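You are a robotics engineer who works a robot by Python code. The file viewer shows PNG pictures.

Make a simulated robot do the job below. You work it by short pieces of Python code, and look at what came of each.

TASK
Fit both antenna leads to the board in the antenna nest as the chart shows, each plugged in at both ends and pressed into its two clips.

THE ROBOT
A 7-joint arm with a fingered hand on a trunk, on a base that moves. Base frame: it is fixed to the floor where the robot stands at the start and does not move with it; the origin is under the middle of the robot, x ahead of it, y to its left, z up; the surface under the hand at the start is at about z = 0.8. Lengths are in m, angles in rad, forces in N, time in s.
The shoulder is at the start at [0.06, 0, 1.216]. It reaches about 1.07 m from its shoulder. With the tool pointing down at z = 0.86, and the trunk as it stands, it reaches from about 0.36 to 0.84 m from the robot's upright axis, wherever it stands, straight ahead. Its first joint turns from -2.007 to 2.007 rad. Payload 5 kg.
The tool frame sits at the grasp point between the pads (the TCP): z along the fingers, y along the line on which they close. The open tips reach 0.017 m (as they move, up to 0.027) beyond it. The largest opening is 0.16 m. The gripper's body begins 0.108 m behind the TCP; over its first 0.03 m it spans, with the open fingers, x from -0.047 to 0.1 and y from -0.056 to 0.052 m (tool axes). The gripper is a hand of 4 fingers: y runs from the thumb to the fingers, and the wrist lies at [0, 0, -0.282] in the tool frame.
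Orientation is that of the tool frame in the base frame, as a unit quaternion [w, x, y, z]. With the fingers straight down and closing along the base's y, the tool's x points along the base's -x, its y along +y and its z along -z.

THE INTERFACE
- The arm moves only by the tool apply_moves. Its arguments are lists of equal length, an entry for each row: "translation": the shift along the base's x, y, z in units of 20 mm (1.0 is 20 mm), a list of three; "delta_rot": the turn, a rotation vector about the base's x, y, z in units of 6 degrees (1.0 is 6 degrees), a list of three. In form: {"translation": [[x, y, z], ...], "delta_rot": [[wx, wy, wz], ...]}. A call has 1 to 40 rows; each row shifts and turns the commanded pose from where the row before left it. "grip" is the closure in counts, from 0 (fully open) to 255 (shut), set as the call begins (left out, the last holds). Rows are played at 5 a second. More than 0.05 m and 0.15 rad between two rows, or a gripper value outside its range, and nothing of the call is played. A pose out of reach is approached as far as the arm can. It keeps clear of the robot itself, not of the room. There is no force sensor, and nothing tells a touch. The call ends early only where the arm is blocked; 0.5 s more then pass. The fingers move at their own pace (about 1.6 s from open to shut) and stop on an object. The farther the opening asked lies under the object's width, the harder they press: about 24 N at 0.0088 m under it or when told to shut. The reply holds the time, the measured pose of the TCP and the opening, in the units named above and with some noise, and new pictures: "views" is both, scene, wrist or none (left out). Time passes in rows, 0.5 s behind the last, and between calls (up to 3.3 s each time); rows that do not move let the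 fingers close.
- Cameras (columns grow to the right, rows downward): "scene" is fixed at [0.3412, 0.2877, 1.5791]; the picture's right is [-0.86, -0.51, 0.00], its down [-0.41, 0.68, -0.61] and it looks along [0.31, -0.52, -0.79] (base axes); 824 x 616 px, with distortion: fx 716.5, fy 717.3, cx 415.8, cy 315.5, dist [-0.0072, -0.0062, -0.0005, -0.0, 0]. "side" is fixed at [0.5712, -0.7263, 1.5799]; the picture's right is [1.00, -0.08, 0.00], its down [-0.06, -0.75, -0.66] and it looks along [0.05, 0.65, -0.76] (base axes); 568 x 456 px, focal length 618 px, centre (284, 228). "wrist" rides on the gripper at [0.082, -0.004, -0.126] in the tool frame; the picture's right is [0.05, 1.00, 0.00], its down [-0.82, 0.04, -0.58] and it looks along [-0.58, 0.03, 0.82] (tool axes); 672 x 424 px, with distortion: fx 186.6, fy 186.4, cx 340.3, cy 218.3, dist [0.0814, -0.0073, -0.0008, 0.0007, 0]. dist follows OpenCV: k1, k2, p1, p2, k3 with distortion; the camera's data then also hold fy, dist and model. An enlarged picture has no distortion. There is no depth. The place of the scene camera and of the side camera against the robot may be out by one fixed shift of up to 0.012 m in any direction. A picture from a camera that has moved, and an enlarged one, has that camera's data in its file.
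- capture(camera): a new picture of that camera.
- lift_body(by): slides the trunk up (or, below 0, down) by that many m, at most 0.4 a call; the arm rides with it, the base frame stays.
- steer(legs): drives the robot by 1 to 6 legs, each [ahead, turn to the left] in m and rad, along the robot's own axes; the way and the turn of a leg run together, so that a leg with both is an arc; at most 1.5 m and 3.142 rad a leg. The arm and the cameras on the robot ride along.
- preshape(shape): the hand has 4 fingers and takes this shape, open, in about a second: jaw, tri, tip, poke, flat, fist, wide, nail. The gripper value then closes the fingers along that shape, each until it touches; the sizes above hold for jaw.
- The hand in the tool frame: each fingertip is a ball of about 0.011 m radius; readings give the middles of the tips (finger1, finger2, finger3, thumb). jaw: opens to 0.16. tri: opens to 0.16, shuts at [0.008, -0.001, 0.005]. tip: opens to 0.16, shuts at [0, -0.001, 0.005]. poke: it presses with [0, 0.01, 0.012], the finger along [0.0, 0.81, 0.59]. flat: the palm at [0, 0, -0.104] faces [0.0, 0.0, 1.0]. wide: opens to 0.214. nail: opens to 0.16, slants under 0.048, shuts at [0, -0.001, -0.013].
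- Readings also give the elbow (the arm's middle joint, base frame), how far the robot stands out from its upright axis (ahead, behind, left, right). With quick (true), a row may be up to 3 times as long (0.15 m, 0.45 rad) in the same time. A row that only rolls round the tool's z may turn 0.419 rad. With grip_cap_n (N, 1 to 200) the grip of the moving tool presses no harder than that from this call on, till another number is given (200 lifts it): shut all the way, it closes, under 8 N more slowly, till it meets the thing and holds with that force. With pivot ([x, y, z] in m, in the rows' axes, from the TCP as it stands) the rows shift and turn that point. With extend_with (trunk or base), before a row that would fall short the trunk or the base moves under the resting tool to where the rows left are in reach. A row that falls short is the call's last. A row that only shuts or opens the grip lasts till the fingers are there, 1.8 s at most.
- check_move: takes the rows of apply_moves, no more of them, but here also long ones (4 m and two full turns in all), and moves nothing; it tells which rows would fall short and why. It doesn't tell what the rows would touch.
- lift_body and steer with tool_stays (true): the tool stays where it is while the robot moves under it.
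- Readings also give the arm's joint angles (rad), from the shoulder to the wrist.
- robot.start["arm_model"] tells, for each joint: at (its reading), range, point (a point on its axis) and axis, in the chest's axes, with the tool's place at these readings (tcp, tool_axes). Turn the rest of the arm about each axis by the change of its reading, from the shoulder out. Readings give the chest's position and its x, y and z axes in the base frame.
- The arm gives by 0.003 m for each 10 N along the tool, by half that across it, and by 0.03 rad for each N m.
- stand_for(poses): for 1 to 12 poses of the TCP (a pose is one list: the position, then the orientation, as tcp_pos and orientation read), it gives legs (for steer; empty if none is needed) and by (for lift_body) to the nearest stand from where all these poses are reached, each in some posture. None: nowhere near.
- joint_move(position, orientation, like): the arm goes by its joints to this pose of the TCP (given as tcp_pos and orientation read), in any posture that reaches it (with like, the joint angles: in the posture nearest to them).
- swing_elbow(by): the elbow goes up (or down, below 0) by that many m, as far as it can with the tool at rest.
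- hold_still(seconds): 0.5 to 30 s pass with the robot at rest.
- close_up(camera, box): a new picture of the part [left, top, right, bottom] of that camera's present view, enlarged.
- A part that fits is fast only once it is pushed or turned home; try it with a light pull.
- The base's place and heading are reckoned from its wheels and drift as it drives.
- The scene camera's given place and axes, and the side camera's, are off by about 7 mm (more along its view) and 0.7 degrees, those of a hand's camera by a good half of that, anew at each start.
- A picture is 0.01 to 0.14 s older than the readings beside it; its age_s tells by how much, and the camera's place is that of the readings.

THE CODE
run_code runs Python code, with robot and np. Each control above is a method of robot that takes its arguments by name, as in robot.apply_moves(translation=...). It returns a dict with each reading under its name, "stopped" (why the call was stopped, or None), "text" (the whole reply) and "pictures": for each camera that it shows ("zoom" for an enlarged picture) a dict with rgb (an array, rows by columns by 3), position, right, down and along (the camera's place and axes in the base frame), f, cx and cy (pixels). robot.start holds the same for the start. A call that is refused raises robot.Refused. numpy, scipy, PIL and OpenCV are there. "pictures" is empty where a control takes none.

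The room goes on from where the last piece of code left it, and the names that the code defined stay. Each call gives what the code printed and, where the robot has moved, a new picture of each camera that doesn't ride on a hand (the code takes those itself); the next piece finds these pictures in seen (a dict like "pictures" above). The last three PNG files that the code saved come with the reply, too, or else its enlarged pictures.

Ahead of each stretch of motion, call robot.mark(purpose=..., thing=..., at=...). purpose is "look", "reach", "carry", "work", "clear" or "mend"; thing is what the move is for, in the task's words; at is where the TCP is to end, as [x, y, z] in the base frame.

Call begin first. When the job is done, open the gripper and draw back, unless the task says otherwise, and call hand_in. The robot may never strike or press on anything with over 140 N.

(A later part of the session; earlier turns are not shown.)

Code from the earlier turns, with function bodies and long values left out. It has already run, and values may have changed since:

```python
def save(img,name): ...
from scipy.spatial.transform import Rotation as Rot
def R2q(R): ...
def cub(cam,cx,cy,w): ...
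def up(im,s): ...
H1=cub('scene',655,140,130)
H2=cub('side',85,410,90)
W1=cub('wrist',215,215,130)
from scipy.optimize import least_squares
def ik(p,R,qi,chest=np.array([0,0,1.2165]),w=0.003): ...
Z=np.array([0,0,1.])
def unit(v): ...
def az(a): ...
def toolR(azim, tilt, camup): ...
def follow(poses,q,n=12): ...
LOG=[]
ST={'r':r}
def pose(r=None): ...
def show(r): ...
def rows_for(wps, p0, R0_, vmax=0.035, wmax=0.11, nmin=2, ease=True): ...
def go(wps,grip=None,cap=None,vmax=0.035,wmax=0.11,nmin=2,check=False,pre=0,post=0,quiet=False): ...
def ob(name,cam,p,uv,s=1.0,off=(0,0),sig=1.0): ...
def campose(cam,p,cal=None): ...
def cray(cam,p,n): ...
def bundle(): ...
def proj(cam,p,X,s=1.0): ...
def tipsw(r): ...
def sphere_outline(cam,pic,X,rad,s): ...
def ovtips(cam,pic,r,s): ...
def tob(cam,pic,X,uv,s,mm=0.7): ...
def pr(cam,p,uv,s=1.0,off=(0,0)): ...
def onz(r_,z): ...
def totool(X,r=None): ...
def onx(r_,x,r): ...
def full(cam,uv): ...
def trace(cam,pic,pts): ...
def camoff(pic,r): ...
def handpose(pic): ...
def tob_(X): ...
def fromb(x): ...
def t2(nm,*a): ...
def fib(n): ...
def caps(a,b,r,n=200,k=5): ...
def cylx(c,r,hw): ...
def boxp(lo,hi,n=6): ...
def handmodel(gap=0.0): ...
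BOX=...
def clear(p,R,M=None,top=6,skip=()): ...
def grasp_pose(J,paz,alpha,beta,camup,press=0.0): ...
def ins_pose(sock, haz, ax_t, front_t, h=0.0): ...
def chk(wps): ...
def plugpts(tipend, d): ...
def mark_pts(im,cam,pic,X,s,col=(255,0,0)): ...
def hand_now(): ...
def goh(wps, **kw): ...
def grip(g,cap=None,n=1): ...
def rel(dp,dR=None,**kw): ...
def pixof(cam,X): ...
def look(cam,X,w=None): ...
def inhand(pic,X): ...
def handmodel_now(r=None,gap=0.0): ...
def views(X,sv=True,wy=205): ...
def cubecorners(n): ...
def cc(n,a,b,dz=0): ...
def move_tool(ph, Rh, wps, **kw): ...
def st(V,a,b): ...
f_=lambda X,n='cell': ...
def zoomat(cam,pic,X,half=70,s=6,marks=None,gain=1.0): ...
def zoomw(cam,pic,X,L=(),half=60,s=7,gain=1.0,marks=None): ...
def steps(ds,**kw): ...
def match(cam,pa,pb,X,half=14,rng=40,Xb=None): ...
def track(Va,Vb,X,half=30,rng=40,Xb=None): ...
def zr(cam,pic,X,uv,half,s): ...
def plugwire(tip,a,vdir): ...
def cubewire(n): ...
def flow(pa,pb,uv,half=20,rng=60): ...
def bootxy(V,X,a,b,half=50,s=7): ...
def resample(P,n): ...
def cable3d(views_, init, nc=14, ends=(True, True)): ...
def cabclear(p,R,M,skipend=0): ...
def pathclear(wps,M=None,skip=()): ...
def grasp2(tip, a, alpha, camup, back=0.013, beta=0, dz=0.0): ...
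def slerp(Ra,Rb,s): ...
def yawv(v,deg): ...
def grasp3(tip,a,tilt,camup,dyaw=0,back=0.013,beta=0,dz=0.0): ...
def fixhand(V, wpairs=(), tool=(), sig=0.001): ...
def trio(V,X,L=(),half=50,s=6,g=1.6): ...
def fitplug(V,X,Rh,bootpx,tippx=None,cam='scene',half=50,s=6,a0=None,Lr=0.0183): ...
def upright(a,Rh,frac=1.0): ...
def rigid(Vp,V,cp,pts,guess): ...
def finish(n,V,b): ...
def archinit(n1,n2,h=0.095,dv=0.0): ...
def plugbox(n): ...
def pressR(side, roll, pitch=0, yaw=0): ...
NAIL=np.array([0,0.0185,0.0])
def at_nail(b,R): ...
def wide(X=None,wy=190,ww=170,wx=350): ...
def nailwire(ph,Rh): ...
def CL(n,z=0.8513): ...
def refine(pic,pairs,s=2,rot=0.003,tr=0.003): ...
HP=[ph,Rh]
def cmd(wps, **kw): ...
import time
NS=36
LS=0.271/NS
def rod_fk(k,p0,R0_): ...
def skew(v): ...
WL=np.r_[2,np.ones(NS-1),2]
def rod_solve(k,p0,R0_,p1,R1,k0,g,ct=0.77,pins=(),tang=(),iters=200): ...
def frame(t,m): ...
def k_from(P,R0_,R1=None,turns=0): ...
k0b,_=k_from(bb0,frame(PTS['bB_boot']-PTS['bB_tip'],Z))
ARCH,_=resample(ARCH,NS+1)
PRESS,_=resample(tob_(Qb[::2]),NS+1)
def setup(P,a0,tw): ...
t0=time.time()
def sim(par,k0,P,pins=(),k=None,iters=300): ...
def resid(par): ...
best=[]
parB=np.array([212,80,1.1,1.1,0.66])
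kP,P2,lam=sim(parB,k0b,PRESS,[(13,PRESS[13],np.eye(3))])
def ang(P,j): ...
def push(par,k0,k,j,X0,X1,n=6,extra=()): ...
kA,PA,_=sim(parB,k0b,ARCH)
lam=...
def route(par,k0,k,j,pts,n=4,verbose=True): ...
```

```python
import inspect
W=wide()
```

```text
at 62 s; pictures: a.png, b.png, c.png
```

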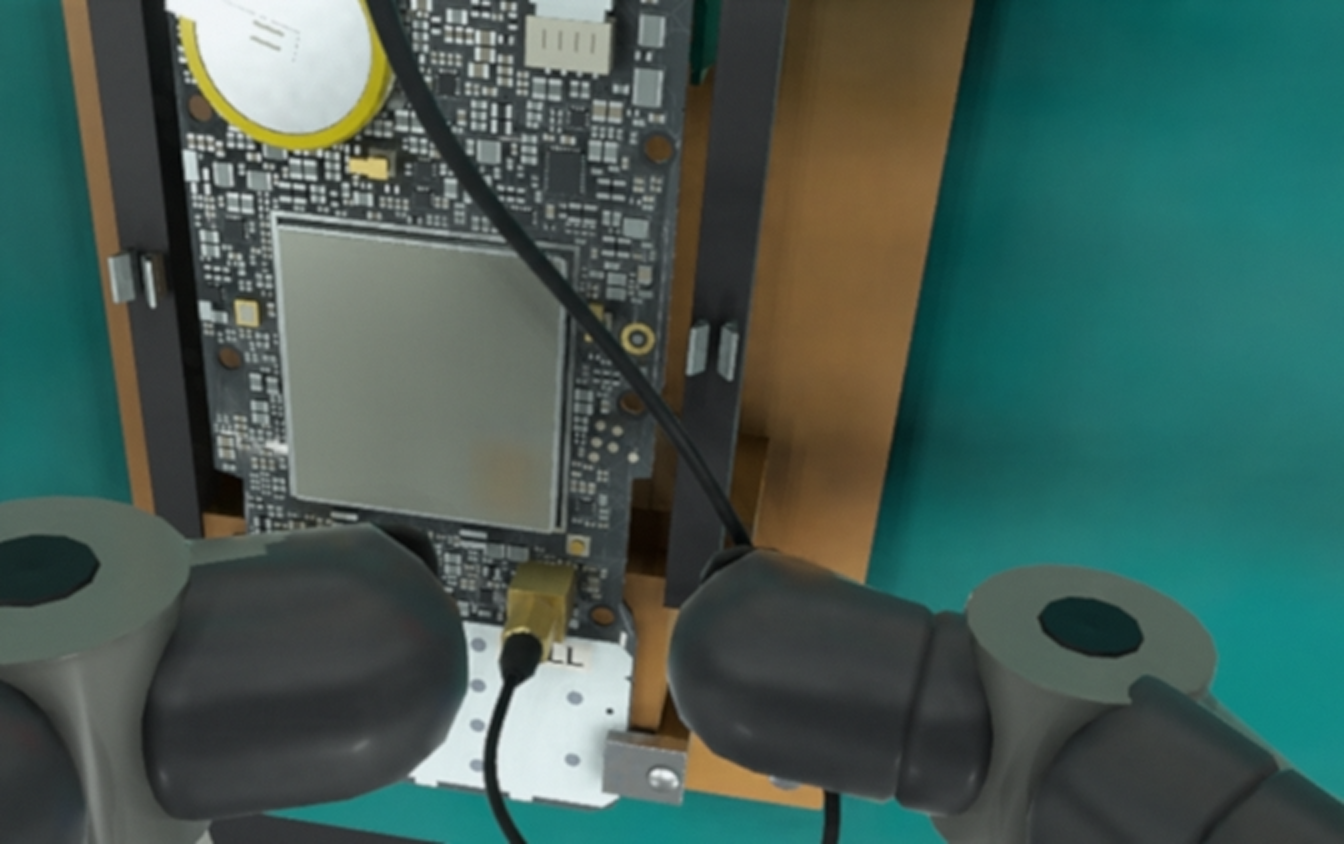

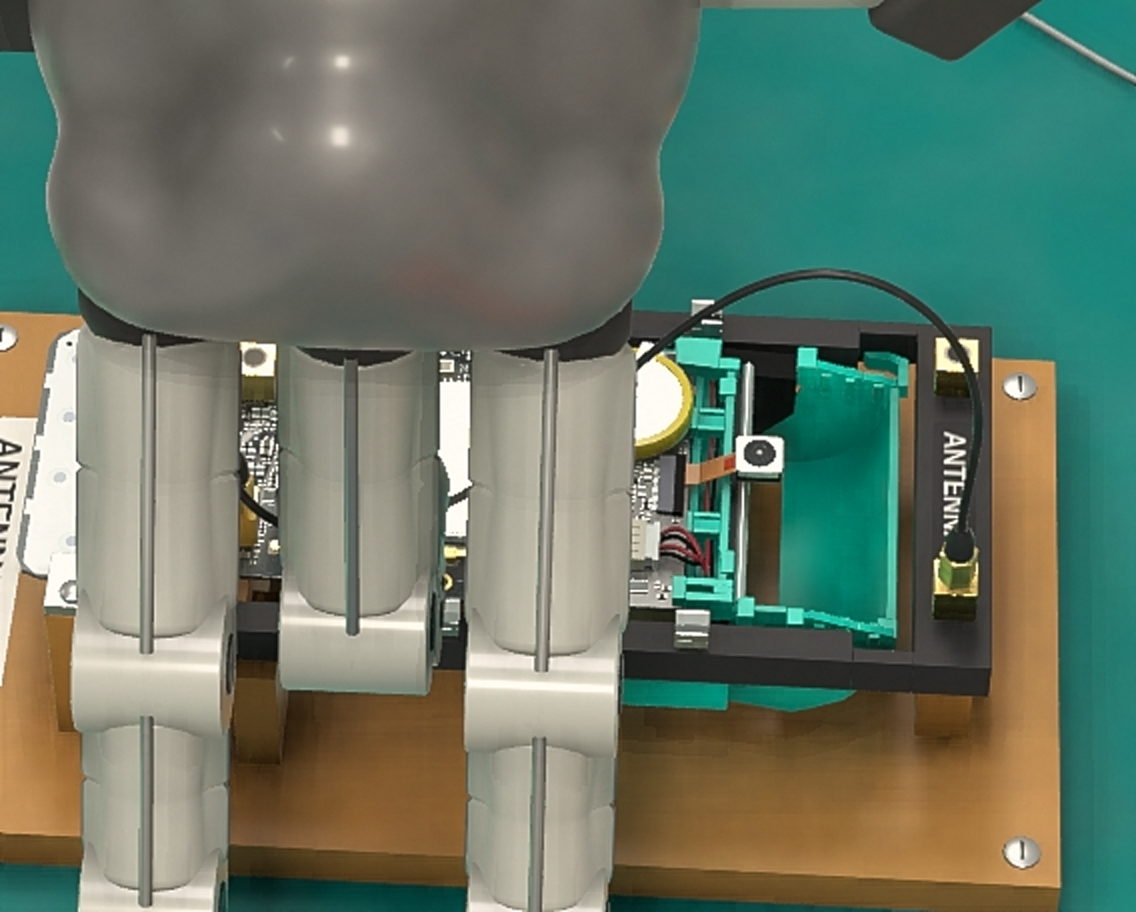

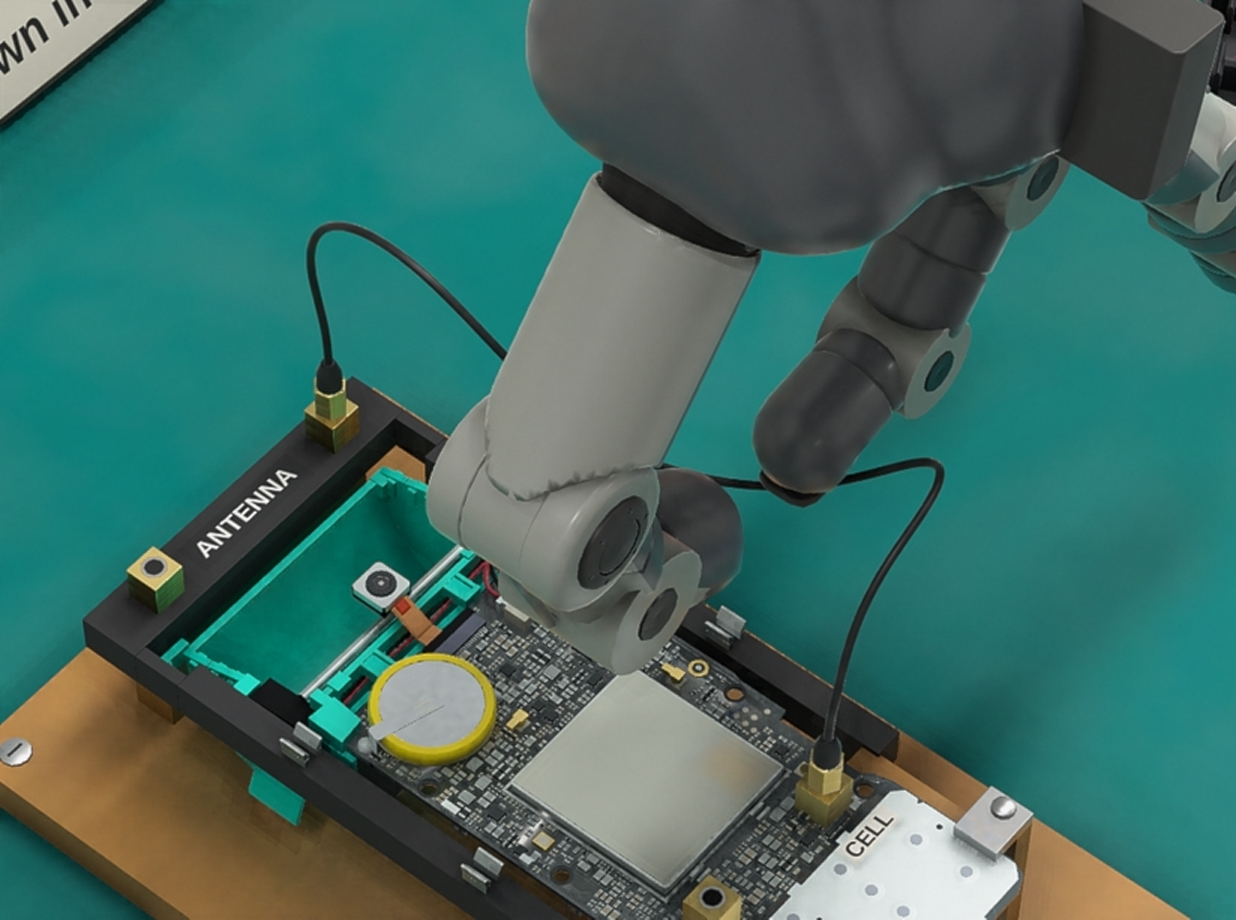

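```python
print(NS,LS,PRESS.shape if hasattr(PRESS,'shape') else PRESS)
P0=rod_fk(kP,ARCH[0],setup(ARCH,parB[0],0)[1])[0]
print((P0*1000).round(0)[::2])
k_,P_,lam=sim(parB,k0b,ARCH,[(13,P0[13],np.eye(3))],k=kP);print('now',ang(P_,13),lam[6:9].round(0))
PA=rod_fk(kA,ARCH[0],setup(ARCH,parB[0],0)[1])[0]
Zr=[[0,0,1]]
t0=time.time()
for (u,js) in [(-92,[8,9,10,11,13,15]),(-47,[21,23,25,26,27,28])]:
  for j in js:
    X1=np.array([u,-36.4,852.3])/1000
    k,P,lam=push(parB,k0b,kA,j,PA[j],X1,8)
    a1=ang(P,j);F1=lam[6:9].round(0)
    # flatten: neighbour on the high side down to the same level
    jj=j-1 if P[j-1,2]>P[j+1,2] else j+1
    z0=P[jj,2]
    for s in np.linspace(0,1,4)[1:]:
        k,P,lam=sim(parB,k0b,ARCH,[(j,X1,np.eye(3)),(jj,np.array([0,0,z0+(0.8523-z0)*s]),Zr)],k=k)
    print(u,j,'pin',a1,F1,'| flat',ang(P,j),lam[6:10].round(0),'kmax r %.1f'%(LS/np.linalg.norm(k.reshape(-1,3)[:,:2],axis=1).max()*1000),(P[[5,10,18,26,31]]*1000).round(0).tolist())
print(time.time()-t0)
```

```text
36 0.007527777777777778 (37, 3)
[[-131.  -17.  869.]
 [-134.  -18.  884.]
 [-139.  -22.  897.]
 [-140.  -32.  908.]
 [-134.  -45.  911.]
 [-123.  -53.  905.]
 [-111.  -52.  896.]
 [ -98.  -46.  890.]
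 [ -85.  -38.  889.]
 [ -74.  -30.  894.]
 [ -63.  -24.  902.]
 [ -54.  -21.  913.]
 [ -42.  -19.  923.]
 [ -28.  -18.  928.]
 [ -14.  -20.  924.]
 [  -4.  -22.  913.]
 [   1.  -24.  899.]
 [   1.  -26.  884.]
 [  -0.  -26.  869.]]
now (25, -24) [  602. -1053.   527.]
-92 8 pin (-39, -56) [-1522.   -22.  2847.] | flat (-62, 2) [  -87.  -778. -9092. 13748.] kmax r 8.8 [[-104.0, -22.0, 862.0], [-86.0, -50.0, 854.0], [-58.0, -89.0, 883.0], [-26.0, -59.0, 920.0], [-5.0, -34.0, 905.0]]
-92 9 pin (-43, -64) [ -11. -694. 1380.] | flat (-76, 2) [  549. -1007. -7982. 10778.] kmax r 10.5 [[-103.0, -17.0, 868.0], [-90.0, -44.0, 853.0], [-65.0, -86.0, 879.0], [-31.0, -59.0, 916.0], [-7.0, -35.0, 904.0]]
-92 10 pin (-43, -69) [ 444. -872.  741.] | flat (-83, 2) [  701. -1004. -7100.  8917.] kmax r 12.6 [[-103.0, -13.0, 874.0], [-92.0, -36.0, 852.0], [-70.0, -82.0, 876.0], [-34.0, -58.0, 914.0], [-8.0, -35.0, 904.0]]
-92 11 pin (-40, -71) [ 588. -917.  398.] | flat (-87, 2) [  754.  -945. -6299.  7504.] kmax r 15.1 [[-104.0, -11.0, 879.0], [-92.0, -29.0, 852.0], [-73.0, -77.0, 873.0], [-37.0, -56.0, 912.0], [-9.0, -35.0, 903.0]]
-92 13 pin (-19, -68) [ 565. -931.   48.] | flat (55, 4) [  342.   -84. -4193.  4642.] kmax r 20.1 [[-123.0, -43.0, 887.0], [-105.0, -52.0, 860.0], [-73.0, -9.0, 868.0], [-39.0, -8.0, 914.0], [-8.0, -21.0, 905.0]]
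-92 15 pin (62, -21) [ 421. -365.  -20.] | flat (57, 5) [  366.  -264. -2351.  2452.] kmax r 20.5 [[-126.0, -40.0, 894.0], [-111.0, -59.0, 871.0], [-80.0, -20.0, 860.0], [-46.0, -11.0, 906.0], [-12.0, -21.0, 903.0]]
-47 21 pin (77, 39) [-682.  -68.  292.] | flat (81, -4) [ -373.  -116. -3204.  3626.] kmax r 21.5 [[-118.0, -31.0, 900.0], [-94.0, -58.0, 896.0], [-54.0, -57.0, 858.0], [-42.0, -5.0, 869.0], [-17.0, -9.0, 892.0]]
-47 23 pin (79, 53) [-786. -137.  452.] | flat (83, -2) [ -340.  -146. -4324.  5121.] kmax r 17.8 [[-120.0, -32.0, 900.0], [-99.0, -62.0, 899.0], [-59.0, -70.0, 862.0], [-43.0, -16.0, 859.0], [-22.0, -10.0, 886.0]]
-47 25 pin (64, 58) [-705. -191.  816.] | flat (74, -2) [ -281.  -172. -5748.  7284.] kmax r 13.4 [[-122.0, -32.0, 901.0], [-105.0, -64.0, 902.0], [-66.0, -81.0, 867.0], [-45.0, -29.0, 852.0], [-26.0, -14.0, 877.0]]
-47 26 pin (50, 57) [-367. -178. 1230.] | flat (66, -1) [ -111.  -186. -6768.  9031.] kmax r 11.4 [[-123.0, -32.0, 901.0], [-109.0, -66.0, 904.0], [-71.0, -86.0, 869.0], [-47.0, -36.0, 852.0], [-27.0, -17.0, 872.0]]
-47 27 pin (36, 53) [ 697.  -30. 2127.] | flat (53, -1) [  404.  -175. -8111. 11669.] kmax r 9.6 [[-125.0, -32.0, 902.0], [-113.0, -67.0, 905.0], [-80.0, -90.0, 869.0], [-51.0, -43.0, 852.0], [-28.0, -22.0, 867.0]]
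-47 28 pin (25, 43) [4854.  771. 4770.] | flat (32, 1) [ 3257.   225. -9661. 16383.] kmax r 8.2 [[-127.0, -32.0, 902.0], [-120.0, -68.0, 905.0], [-95.0, -90.0, 863.0], [-59.0, -46.0, 852.0], [-29.0, -29.0, 861.0]]
11.679616928100586
at 62 s; pictures: none, as the robot has not moved
```

```python
def split(P,j,F):
    t=unit(P[j+1]-P[j-1]);l=unit(np.cross(Z,t));nn=np.cross(t,l)
    return np.array([F@t,F@l,F@nn]).round(0)
def two(par,k0,k,j1,j2,cs,yaws,n=4,verbose=True):
    P=rod_fk(k,ARCH[0],setup(ARCH,par[0],0)[1])[0]
    c0=(P[j1]+P[j2])/2;d=P[j2]-P[j1];y0=np.arctan2(d[1],d[0]);dz0=d[2]
    for c1,y1 in zip(cs,yaws):
        c1=np.array(c1)/1000;y1=np.radians(y1)
        for s in np.linspace(0,1,n+1)[1:]:
            c=c0+(c1-c0)*s;y=y0+(y1-y0)*s;dz=dz0*(1-s);e=np.array([np.cos(y),np.sin(y),0]);l=np.cross(Z,e);h=(j2-j1)*LS/2*0.97
            k,P,lam=sim(par,k0,ARCH,[(j1,c-e*h-Z*dz/2,np.eye(3)),(j2,c+e*h+Z*dz/2,[l,Z])],k=k,iters=150)
        F1=lam[6:9];F2=lam[9]*l+lam[10]*Z
        if verbose: print('  ',(c1*1000).round(0),round(np.degrees(y1)),'F1(t,l,n)',split(P,j1,F1),'F2',split(P,j2,F2),'mid',(P[(j1+j2)//2]*1000).round(1),'pitch',ang(P,j1)[1],ang(P,j2)[1])
        c0,y0,dz0=c1,y1,0
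    return k,P
print((PA*1000).round(0)[12:25:2].tolist())
for j1,j2 in [(16,20),(14,22),(13,23)]:
    print(j1,j2)
    k,P=two(parB,k0b,kA,j1,j2,[(-66,-55,935),(-67,-50,915),(-68,-45,895),(-69,-40,875),(-69.5,-36.4,860),(-69.5,-36.4,850)],[0]*6)
    print((P*1000).round(0)[::3].tolist())
```

```text
[[-107.0, -47.0, 946.0], [-95.0, -53.0, 953.0], [-81.0, -57.0, 957.0], [-66.0, -58.0, 958.0], [-52.0, -55.0, 957.0], [-38.0, -49.0, 954.0], [-26.0, -42.0, 949.0]]
16 20
   [-66. -55. 935.] 0 F1(t,l,n) [  44. -559.  260.] F2 [105.  15. 627.] mid [-65.6 -56.2 934. ] pitch -6 9
   [-67. -50. 915.] 0 F1(t,l,n) [ -45. -812.  183.] F2 [293. -27. 767.] mid [-66.8 -50.3 912.4] pitch -18 21
   [-68. -45. 895.] 0 F1(t,l,n) [ -96. -993. -119.] F2 [401.  -2. 696.] mid [-68.1 -44.4 891.3] pitch -26 30
   [-69. -40. 875.] 0 F1(t,l,n) [  -72. -1027.  -562.] F2 [386.  66. 564.] mid [-69.5 -38.5 870.6] pitch -31 36
   [-70. -36. 860.] 0 F1(t,l,n) [ -36. -932. -834.] F2 [341. 124. 502.] mid [-70.1 -34.4 855.4] pitch -32 38
   [-70. -36. 850.] 0 F1(t,l,n) [ -28. -833. -891.] F2 [336. 116. 481.] mid [-70.2 -34.4 845.3] pitch -32 38
[[-131.0, -17.0, 869.0], [-130.0, -22.0, 891.0], [-121.0, -37.0, 904.0], [-108.0, -50.0, 893.0], [-99.0, -48.0, 873.0], [-89.0, -39.0, 855.0], [-70.0, -34.0, 845.0], [-52.0, -38.0, 856.0], [-45.0, -43.0, 876.0], [-36.0, -44.0, 897.0], [-17.0, -37.0, 905.0], [-3.0, -29.0, 891.0], [0.0, -26.0, 869.0]]
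14 22
   [-66. -55. 935.] 0 F1(t,l,n) [ 123. -522.  398.] F2 [  59. -191.  749.] mid [-66.4 -62.1 932.3] pitch -5 11
   [-67. -50. 915.] 0 F1(t,l,n) [ -22. -832.  433.] F2 [ 382. -275.  682.] mid [-68.6 -54.6 905.2] pitch -30 35
   [-68. -45. 895.] 0 F1(t,l,n) [  -36. -1036.   167.] F2 [ 399. -197.  315.] mid [-72.  -46.2 880.3] pitch -51 54
   [-69. -40. 875.] 0 F1(t,l,n) [   63. -1064.  -339.] F2 [219. -31. 100.] mid [-75.2 -37.6 858.2] pitch -61 64
   [-70. -36. 860.] 0 F1(t,l,n) [ 110. -892. -636.] F2 [147.  80. 104.] mid [-76.5 -32.2 842.9] pitch -62 66
   [-70. -36. 850.] 0 F1(t,l,n) [  97. -785. -638.] F2 [199. 104. 137.] mid [-76.5 -32.2 832.9] pitch -62 67
[[-131.0, -17.0, 869.0], [-129.0, -22.0, 891.0], [-117.0, -36.0, 901.0], [-105.0, -46.0, 886.0], [-102.0, -42.0, 864.0], [-95.0, -34.0, 844.0], [-76.0, -32.0, 833.0], [-58.0, -35.0, 843.0], [-51.0, -38.0, 864.0], [-43.0, -38.0, 886.0], [-26.0, -34.0, 898.0], [-6.0, -28.0, 890.0], [0.0, -26.0, 869.0]]
13 23
   [-66. -55. 935.] 0 F1(t,l,n) [ 268. -520.  481.] F2 [ -79. -237.  785.] mid [-68.2 -68.4 933.1] pitch 0 5
   [-67. -50. 915.] 0 F1(t,l,n) [ 166. -862.  757.] F2 [ 245. -316.  673.] mid [-71.8 -61.3 901. ] pitch -33 36
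   [-68. -45. 895.] 0 F1(t,l,n) [   95. -1087.   670.] F2 [ 241. -213.  246.] mid [-76.4 -49.9 873.5] pitch -60 58
   [-69. -40. 875.] 0 F1(t,l,n) [   85. -1311.  -323.] F2 [108. -20.  42.] mid [-80.1 -38.  851.1] pitch -73 68
   [-70. -36. 860.] 0 F1(t,l,n) [  65. -952. -881.] F2 [121. 103.  86.] mid [-81.5 -31.3 836.2] pitch -69 70
   [-70. -36. 850.] 0 F1(t,l,n) [  25. -835. -808.] F2 [253. 132. 147.] mid [-81.2 -31.1 826.5] pitch -68 70
[[-131.0, -17.0, 869.0], [-128.0, -22.0, 890.0], [-116.0, -38.0, 897.0], [-107.0, -45.0, 879.0], [-107.0, -39.0, 857.0], [-100.0, -33.0, 837.0], [-81.0, -31.0, 827.0], [-62.0, -34.0, 837.0], [-54.0, -37.0, 857.0], [-46.0, -37.0, 878.0], [-29.0, -34.0, 893.0], [-9.0, -28.0, 889.0], [0.0, -26.0, 869.0]]
at 62 s; pictures: none, as the robot has not moved
```

```python
k18,P18=two(parB,k0b,kA,16,20,[(-66,-55,935),(-67,-50,915),(-68,-45,895),(-69,-40,875),(-69.5,-36.4,860)],[0]*5,verbose=False)
Ly=[0,1,0]
def vhold(par,k0,k,j,X1,n=6,flat=False):
    P=rod_fk(k,ARCH[0],setup(ARCH,par[0],0)[1])[0];A0,B0=P[j].copy(),P[j+1].copy();X1=np.array(X1)/1000
    A1=X1-[LS/2,0,0];B1=X1+[LS/2,0,0]
    for s in np.linspace(0,1,n+1)[1:]:
        k,P,lam=sim(par,k0,ARCH,[(j,A0+(A1-A0)*s,np.eye(3)),(j+1,B0+(B1-B0)*s,[Ly,Z])],k=k,iters=200)
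    return k,P,lam
for u,js in [(-92,[13,14,15,16,17,18]),(-47,[17,18,19,20,21,22])]:
    for j in js:
        k,P,lam=vhold(parB,k0b,k18,j,(u,-36.4,849.7))
        print(u,j,'Fu %.0f  Fv %.0f %.0f  Fz %.0f %.0f | sum v %.0f z %.0f'%(lam[6],lam[7],lam[9],lam[8],lam[10],lam[7]+lam[9],lam[8]+lam[10]),(P[[6,j-3,j+4,30]]*1000).round(0).tolist())
```

```text
-92 13 Fu 511  Fv -4616 3207  Fz 2318 -2396 | sum v -1409 z -77 [[-124.0, -46.0, 887.0], [-112.0, -45.0, 861.0], [-68.0, -40.0, 859.0], [-9.0, -35.0, 911.0]]
-92 14 Fu 387  Fv -4533 3257  Fz 1262 -1433 | sum v -1276 z -171 [[-127.0, -45.0, 892.0], [-113.0, -45.0, 861.0], [-68.0, -39.0, 859.0], [-12.0, -35.0, 910.0]]
-92 15 Fu 283  Fv -4432 3276  Fz 279 -501 | sum v -1156 z -221 [[-130.0, -44.0, 896.0], [-113.0, -45.0, 860.0], [-69.0, -39.0, 860.0], [-16.0, -35.0, 908.0]]
-92 16 Fu 201  Fv -4329 3281  Fz -657 423 | sum v -1048 z -234 [[-131.0, -42.0, 900.0], [-114.0, -46.0, 859.0], [-69.0, -39.0, 860.0], [-19.0, -35.0, 905.0]]
-92 17 Fu 149  Fv -4236 3288  Fz -1560 1352 | sum v -948 z -208 [[-133.0, -40.0, 902.0], [-114.0, -46.0, 858.0], [-69.0, -39.0, 861.0], [-23.0, -35.0, 902.0]]
-92 18 Fu 145  Fv -4156 3304  Fz -2431 2296 | sum v -852 z -135 [[-134.0, -38.0, 905.0], [-114.0, -46.0, 857.0], [-69.0, -39.0, 861.0], [-26.0, -35.0, 899.0]]
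-47 17 Fu -668  Fv 1341 -2199  Fz -2571 2567 | sum v -858 z -4 [[-111.0, -36.0, 899.0], [-71.0, -41.0, 859.0], [-29.0, -44.0, 863.0], [-5.0, -40.0, 909.0]]
-47 18 Fu -743  Fv 1418 -2367  Fz -3521 3459 | sum v -949 z -62 [[-115.0, -36.0, 902.0], [-71.0, -42.0, 858.0], [-29.0, -45.0, 864.0], [-7.0, -42.0, 907.0]]
-47 19 Fu -877  Fv 1735 -2788  Fz -4498 4407 | sum v -1054 z -92 [[-118.0, -37.0, 904.0], [-71.0, -43.0, 857.0], [-30.0, -46.0, 863.0], [-9.0, -45.0, 903.0]]
-47 20 Fu -1063  Fv 2277 -3457  Fz -5461 5355 | sum v -1180 z -106 [[-121.0, -37.0, 905.0], [-71.0, -44.0, 856.0], [-29.0, -46.0, 863.0], [-12.0, -47.0, 899.0]]
-47 21 Fu -1278  Fv 2743 -4054  Fz -6339 6234 | sum v -1312 z -105 [[-124.0, -38.0, 905.0], [-71.0, -44.0, 854.0], [-29.0, -46.0, 863.0], [-14.0, -48.0, 895.0]]
-47 22 Fu -1519  Fv 2896 -4322  Fz -7196 7117 | sum v -1426 z -78 [[-126.0, -38.0, 905.0], [-72.0, -43.0, 852.0], [-29.0, -45.0, 863.0], [-17.0, -47.0, 890.0]]
at 62 s; pictures: none, as the robot has not moved
```

```python
for n in ['H1','H2','W1','W2','S0','D0','z1','z2','z3']:
    o=globals()[n]
    print(n,type(o), (o['rgb'].shape if isinstance(o,dict) and 'rgb' in o else getattr(o,'shape',None)))
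def g_(o): return o['rgb'] if isinstance(o,dict) else o
save(up(g_(H1),1.5),'a');save(up(g_(H2),1.5),'b');save(up(g_(W1),2),'c')
print(LOG[0]['text'][:1500]); print(ST['r']['text'])
```

```text
H1 <class 'dict'> (613, 824, 3)
H2 <class 'dict'> (456, 568, 3)
W1 <class 'dict'> (422, 672, 3)
W2 <class 'dict'> (422, 672, 3)
S0 <class 'dict'> (616, 824, 3)
D0 <class 'dict'> (456, 568, 3)
z1 <class 'dict'> (613, 824, 3)
z2 <class 'dict'> (613, 824, 3)
z3 <class 'dict'> (456, 568, 3)
time: 4.3
tcp_pos: [0.7465, -0.3066, 0.8743]
orientation: [0.001, -0.104, 0.995, 0.001]
opening: 0.0174
shape: nail
fingertips: [[0.0298, 0.1229, -0.0131], [-0.0001, 0.0193, -0.0124], [-0.0293, 0.1222, -0.0123], [-0.0001, -0.0223, -0.014]]
joint angles: [0.522, 1.283, 0.272, 0.756, -0.661, 1.333, -2.47]
elbow: [0.3967, -0.1801, 1.2891]
joints allow a turn about the tool's z of: [5.934, -0.524]
trunk travel left (down, up): [-0.825, 0.165]
robot x, y, heading: [0.0021, -0.0006, -0.003]
stands out: [0.812, 0.302, 0.345, 0.397]
chest position: [-0.0002, -0.0004, 1.2165]
chest axes: [[1.0, 0.0, -0.0002], [0.0, 1.0, 0.0002], [0.0002, -0.0002, 1.0]]
time: 61.6
tcp_pos: [0.5946, -0.1813, 0.8926]
orientation: [-0.086, 0.994, -0.066, 0.009]
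opening: 0.0178
shape: nail
fingertips: [[0.0295, 0.125, -0.015], [-0.0006, 0.019, -0.0109], [-0.03, 0.1243, -0.0141], [-0.001, -0.0224, -0.0143]]
joint angles: [-0.169, 0.988, -0.806, 1.7, 0.716, 1.183, 0.26]
elbow: [0.3979, 0.03, 1.4051]
joints allow a turn about the tool's z of: [3.491, -4.538]
trunk travel left (down, up): [-0.825, 0.165]
robot x, y, heading: [0.0021, -0.0006, -0.003]
stands out: [0.696, 0.302, 0.345, 0.345]
chest position: [-0.0002, -0.0008, 1.2163]
chest axes: [[1.0, 0.0, -0.0002], [0.0, 1.0, 0.0], [0.0002, 0.0, 1.0]]
at 62 s; pictures: a.png, b.png, c.png
```

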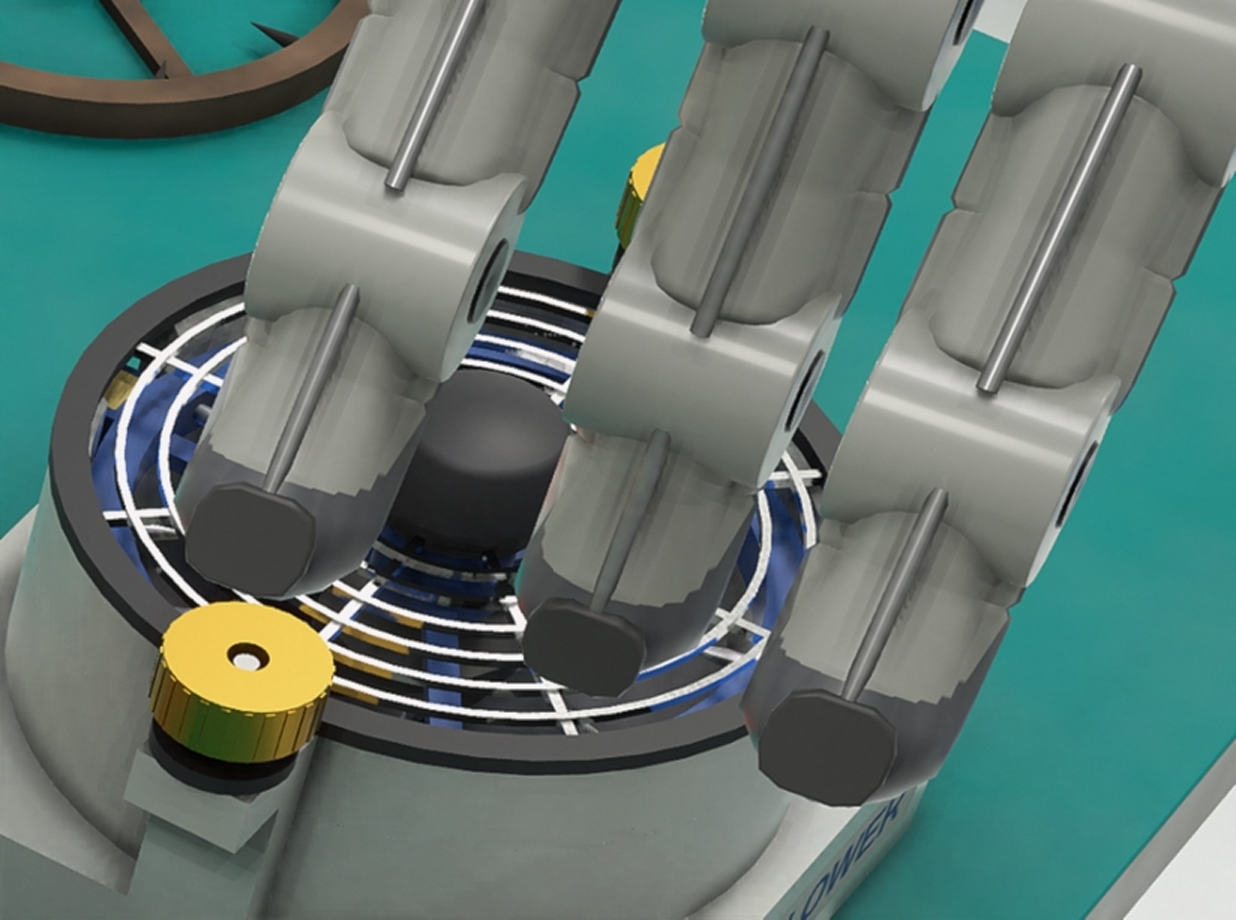

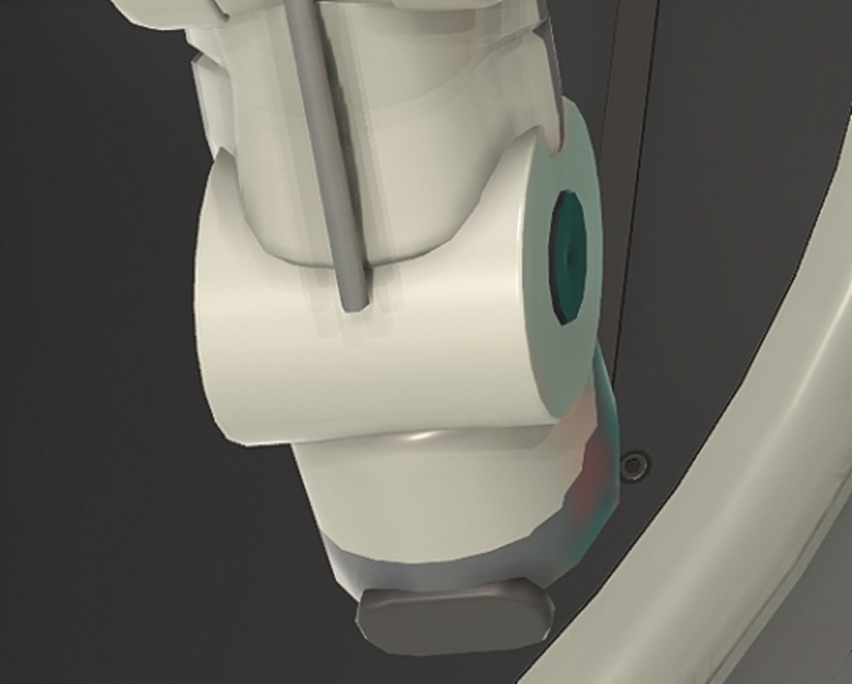

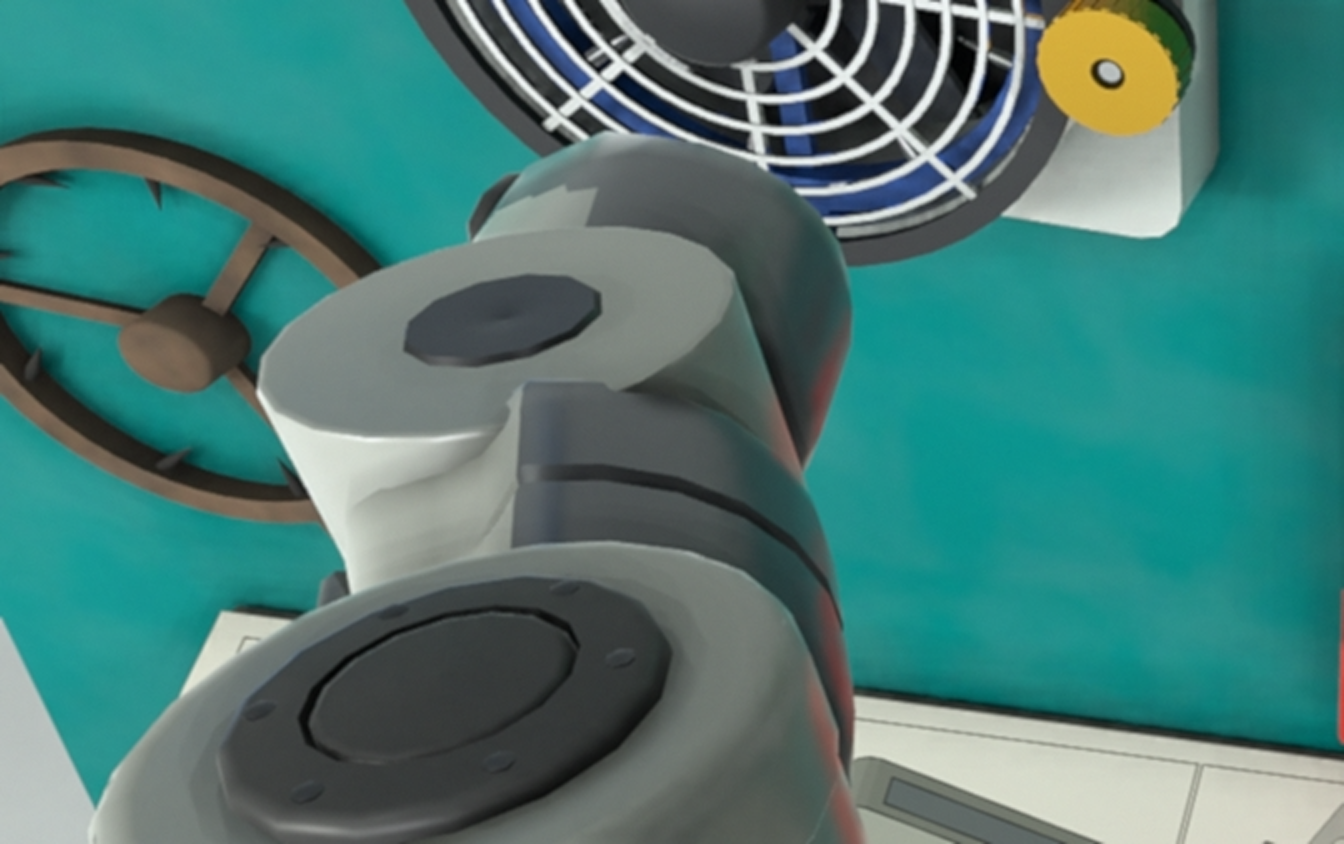

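```python
print(NAIL,BOX,CL, WL)
import os;print(os.cpu_count())
for m in ['mujoco','numba','torch','jax','matplotlib']:
    try: __import__(m);print(m,'yes')
    except Exception as e: print(m,'no')
```

```text
[0.     0.0185 0.    ] {'table': ([-0.228, -1, 0.7], [0.6, 1, 0.8003]), 'plate': ([-0.194, -0.062, 0.8], [0.022, 0.062, 0.8098]), 'bar': ([-0.007, -0.04, 0.838], [0.007, 0.04, 0.8465]), 'railG': ([-0.132, 0.033, 0.838], [0, 0.04, 0.8465]), 'railB': ([-0.132, -0.04, 0.838], [0, -0.033, 0.8465]), 'board': ([-0.171, -0.031, 0.81], [-0.05, 0.031, 0.848]), 'can': ([-0.121, -0.018, 0.84], [-0.083, 0.018, 0.85]), 'coin': ([-0.073, 0.003, 0.84], [-0.049, 0.027, 0.852]), 'camm': ([-0.041, -0.004, 0.84], [-0.032, 0.005, 0.8546]), 'teal': ([-0.066, -0.032, 0.82], [-0.04, 0.032, 0.8498]), 'teal2': ([-0.04, -0.032, 0.82], [-0.008, 0.032, 0.845]), 'clampB': ([-0.164, -0.04, 0.81], [-0.154, -0.027, 0.8515]), 'clampG': ([-0.164, 0.027, 0.81], [-0.154, 0.04, 0.8515]), 'antG': ([np.float64(-0.003744497249222164), np.float64(0.02222215862691013), 0.84], [np.float64(0.0037555027507778357), np.float64(0.02972215862691013), 0.8552]), 'antB': ([np.float64(-0.003755502750777946), np.float64(-0.029722158626910147), 0.84], [np.float64(0.003744497249222054), np.float64(-0.022222158626910148), 0.8552]), 'wifi': ([np.float64(-0.13467271675970452), np.float64(0.013255190004363163), 0.84], [np.float64(-0.1271727167597045), np.float64(0.020755190004363162), 0.8552]), 'cell': ([np.float64(-0.13462353452966216), np.float64(-0.020755190004363173), 0.84], [np.float64(-0.12712353452966216), np.float64(-0.013255190004363173), 0.8552]), 'clipG1': ([np.float64(-0.05007396378467958), np.float64(0.03384382602650634), 0.84], [np.float64(-0.04407396378467957), np.float64(0.039043826026506336), 0.8515]), 'clipG2':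 ([np.float64(-0.09492330737575332), np.float64(0.03377601361574632), 0.84], [np.float64(-0.08892330737575331), np.float64(0.03897601361574632), 0.8515]), 'clipB1': ([np.float64(-0.050125804466493194), np.float64(-0.03876358782666718), 0.84], [np.float64(-0.04412580446649319), np.float64(-0.033563587826667185), 0.8515]), 'clipB2': ([np.float64(-0.09498370529840776), np.float64(-0.03900256683451702), 0.84], [np.float64(-0.08898370529840775), np.float64(-0.033802566834517024), 0.8515]), 'tray': ([-0.033, -0.4, 0.8], [0.122, -0.236, 0.8235]), 'holder': ([-0.135, -0.31, 0.8], [-0.045, -0.232, 0.8115]), 'pack': ([-0.16, 0.265, 0.8], [-0.1, 0.36, 0.815]), 'orange': ([0.056, 0.025, 0.8], [0.12, 0.05, 0.807]), 'fan': ([-0.19, -0.56, 0.8], [-0.05, -0.41, 0.89]), 'plug_cell': ([np.float64(-0.13462073845073236), np.float64(-0.020011357070653577), 0.85], [np.float64(-0.12762073845073235), np.float64(-0.013011357070653578), 0.869]), 'plug_antB': ([np.float64(-0.003569837785632882), np.float64(-0.029247336965487643), 0.85], [np.float64(0.0034301622143671183), np.float64(-0.022247336965487644), 0.869])} <function CL at 0x7f0435b67d80> [2. 1. 1. 1. 1. 1. 1. 1. 1. 1. 1. 1. 1. 1. 1. 1. 1. 1. 1. 1. 1. 1. 1. 1. 1. 1. 1. 1. 1. 1. 1. 1. 1. 1. 1. 1. 2.]
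2
mujoco yes
numba no
torch no
jax no
matplotlib no
at 62 s; pictures: none, as the robot has not moved
```

```python
V={'pose':ST['r'],'tips':cub('wrist',350,205,230),'side':look('side',fromb([-0.1,-0.03,0.91]),130),'scene':look('scene',fromb([-0.1,-0.03,0.905]),130)}
save(up(V['tips']['rgb'],2),'a');save(up(V['scene']['rgb'],1.5),'c')
print(HP[0],handpose(V['tips'])[0])
```

```text
[ 0.5923 -0.1789  0.8932] [ 0.5941 -0.183   0.8927]
at 62 s; pictures: a.png, c.png
```

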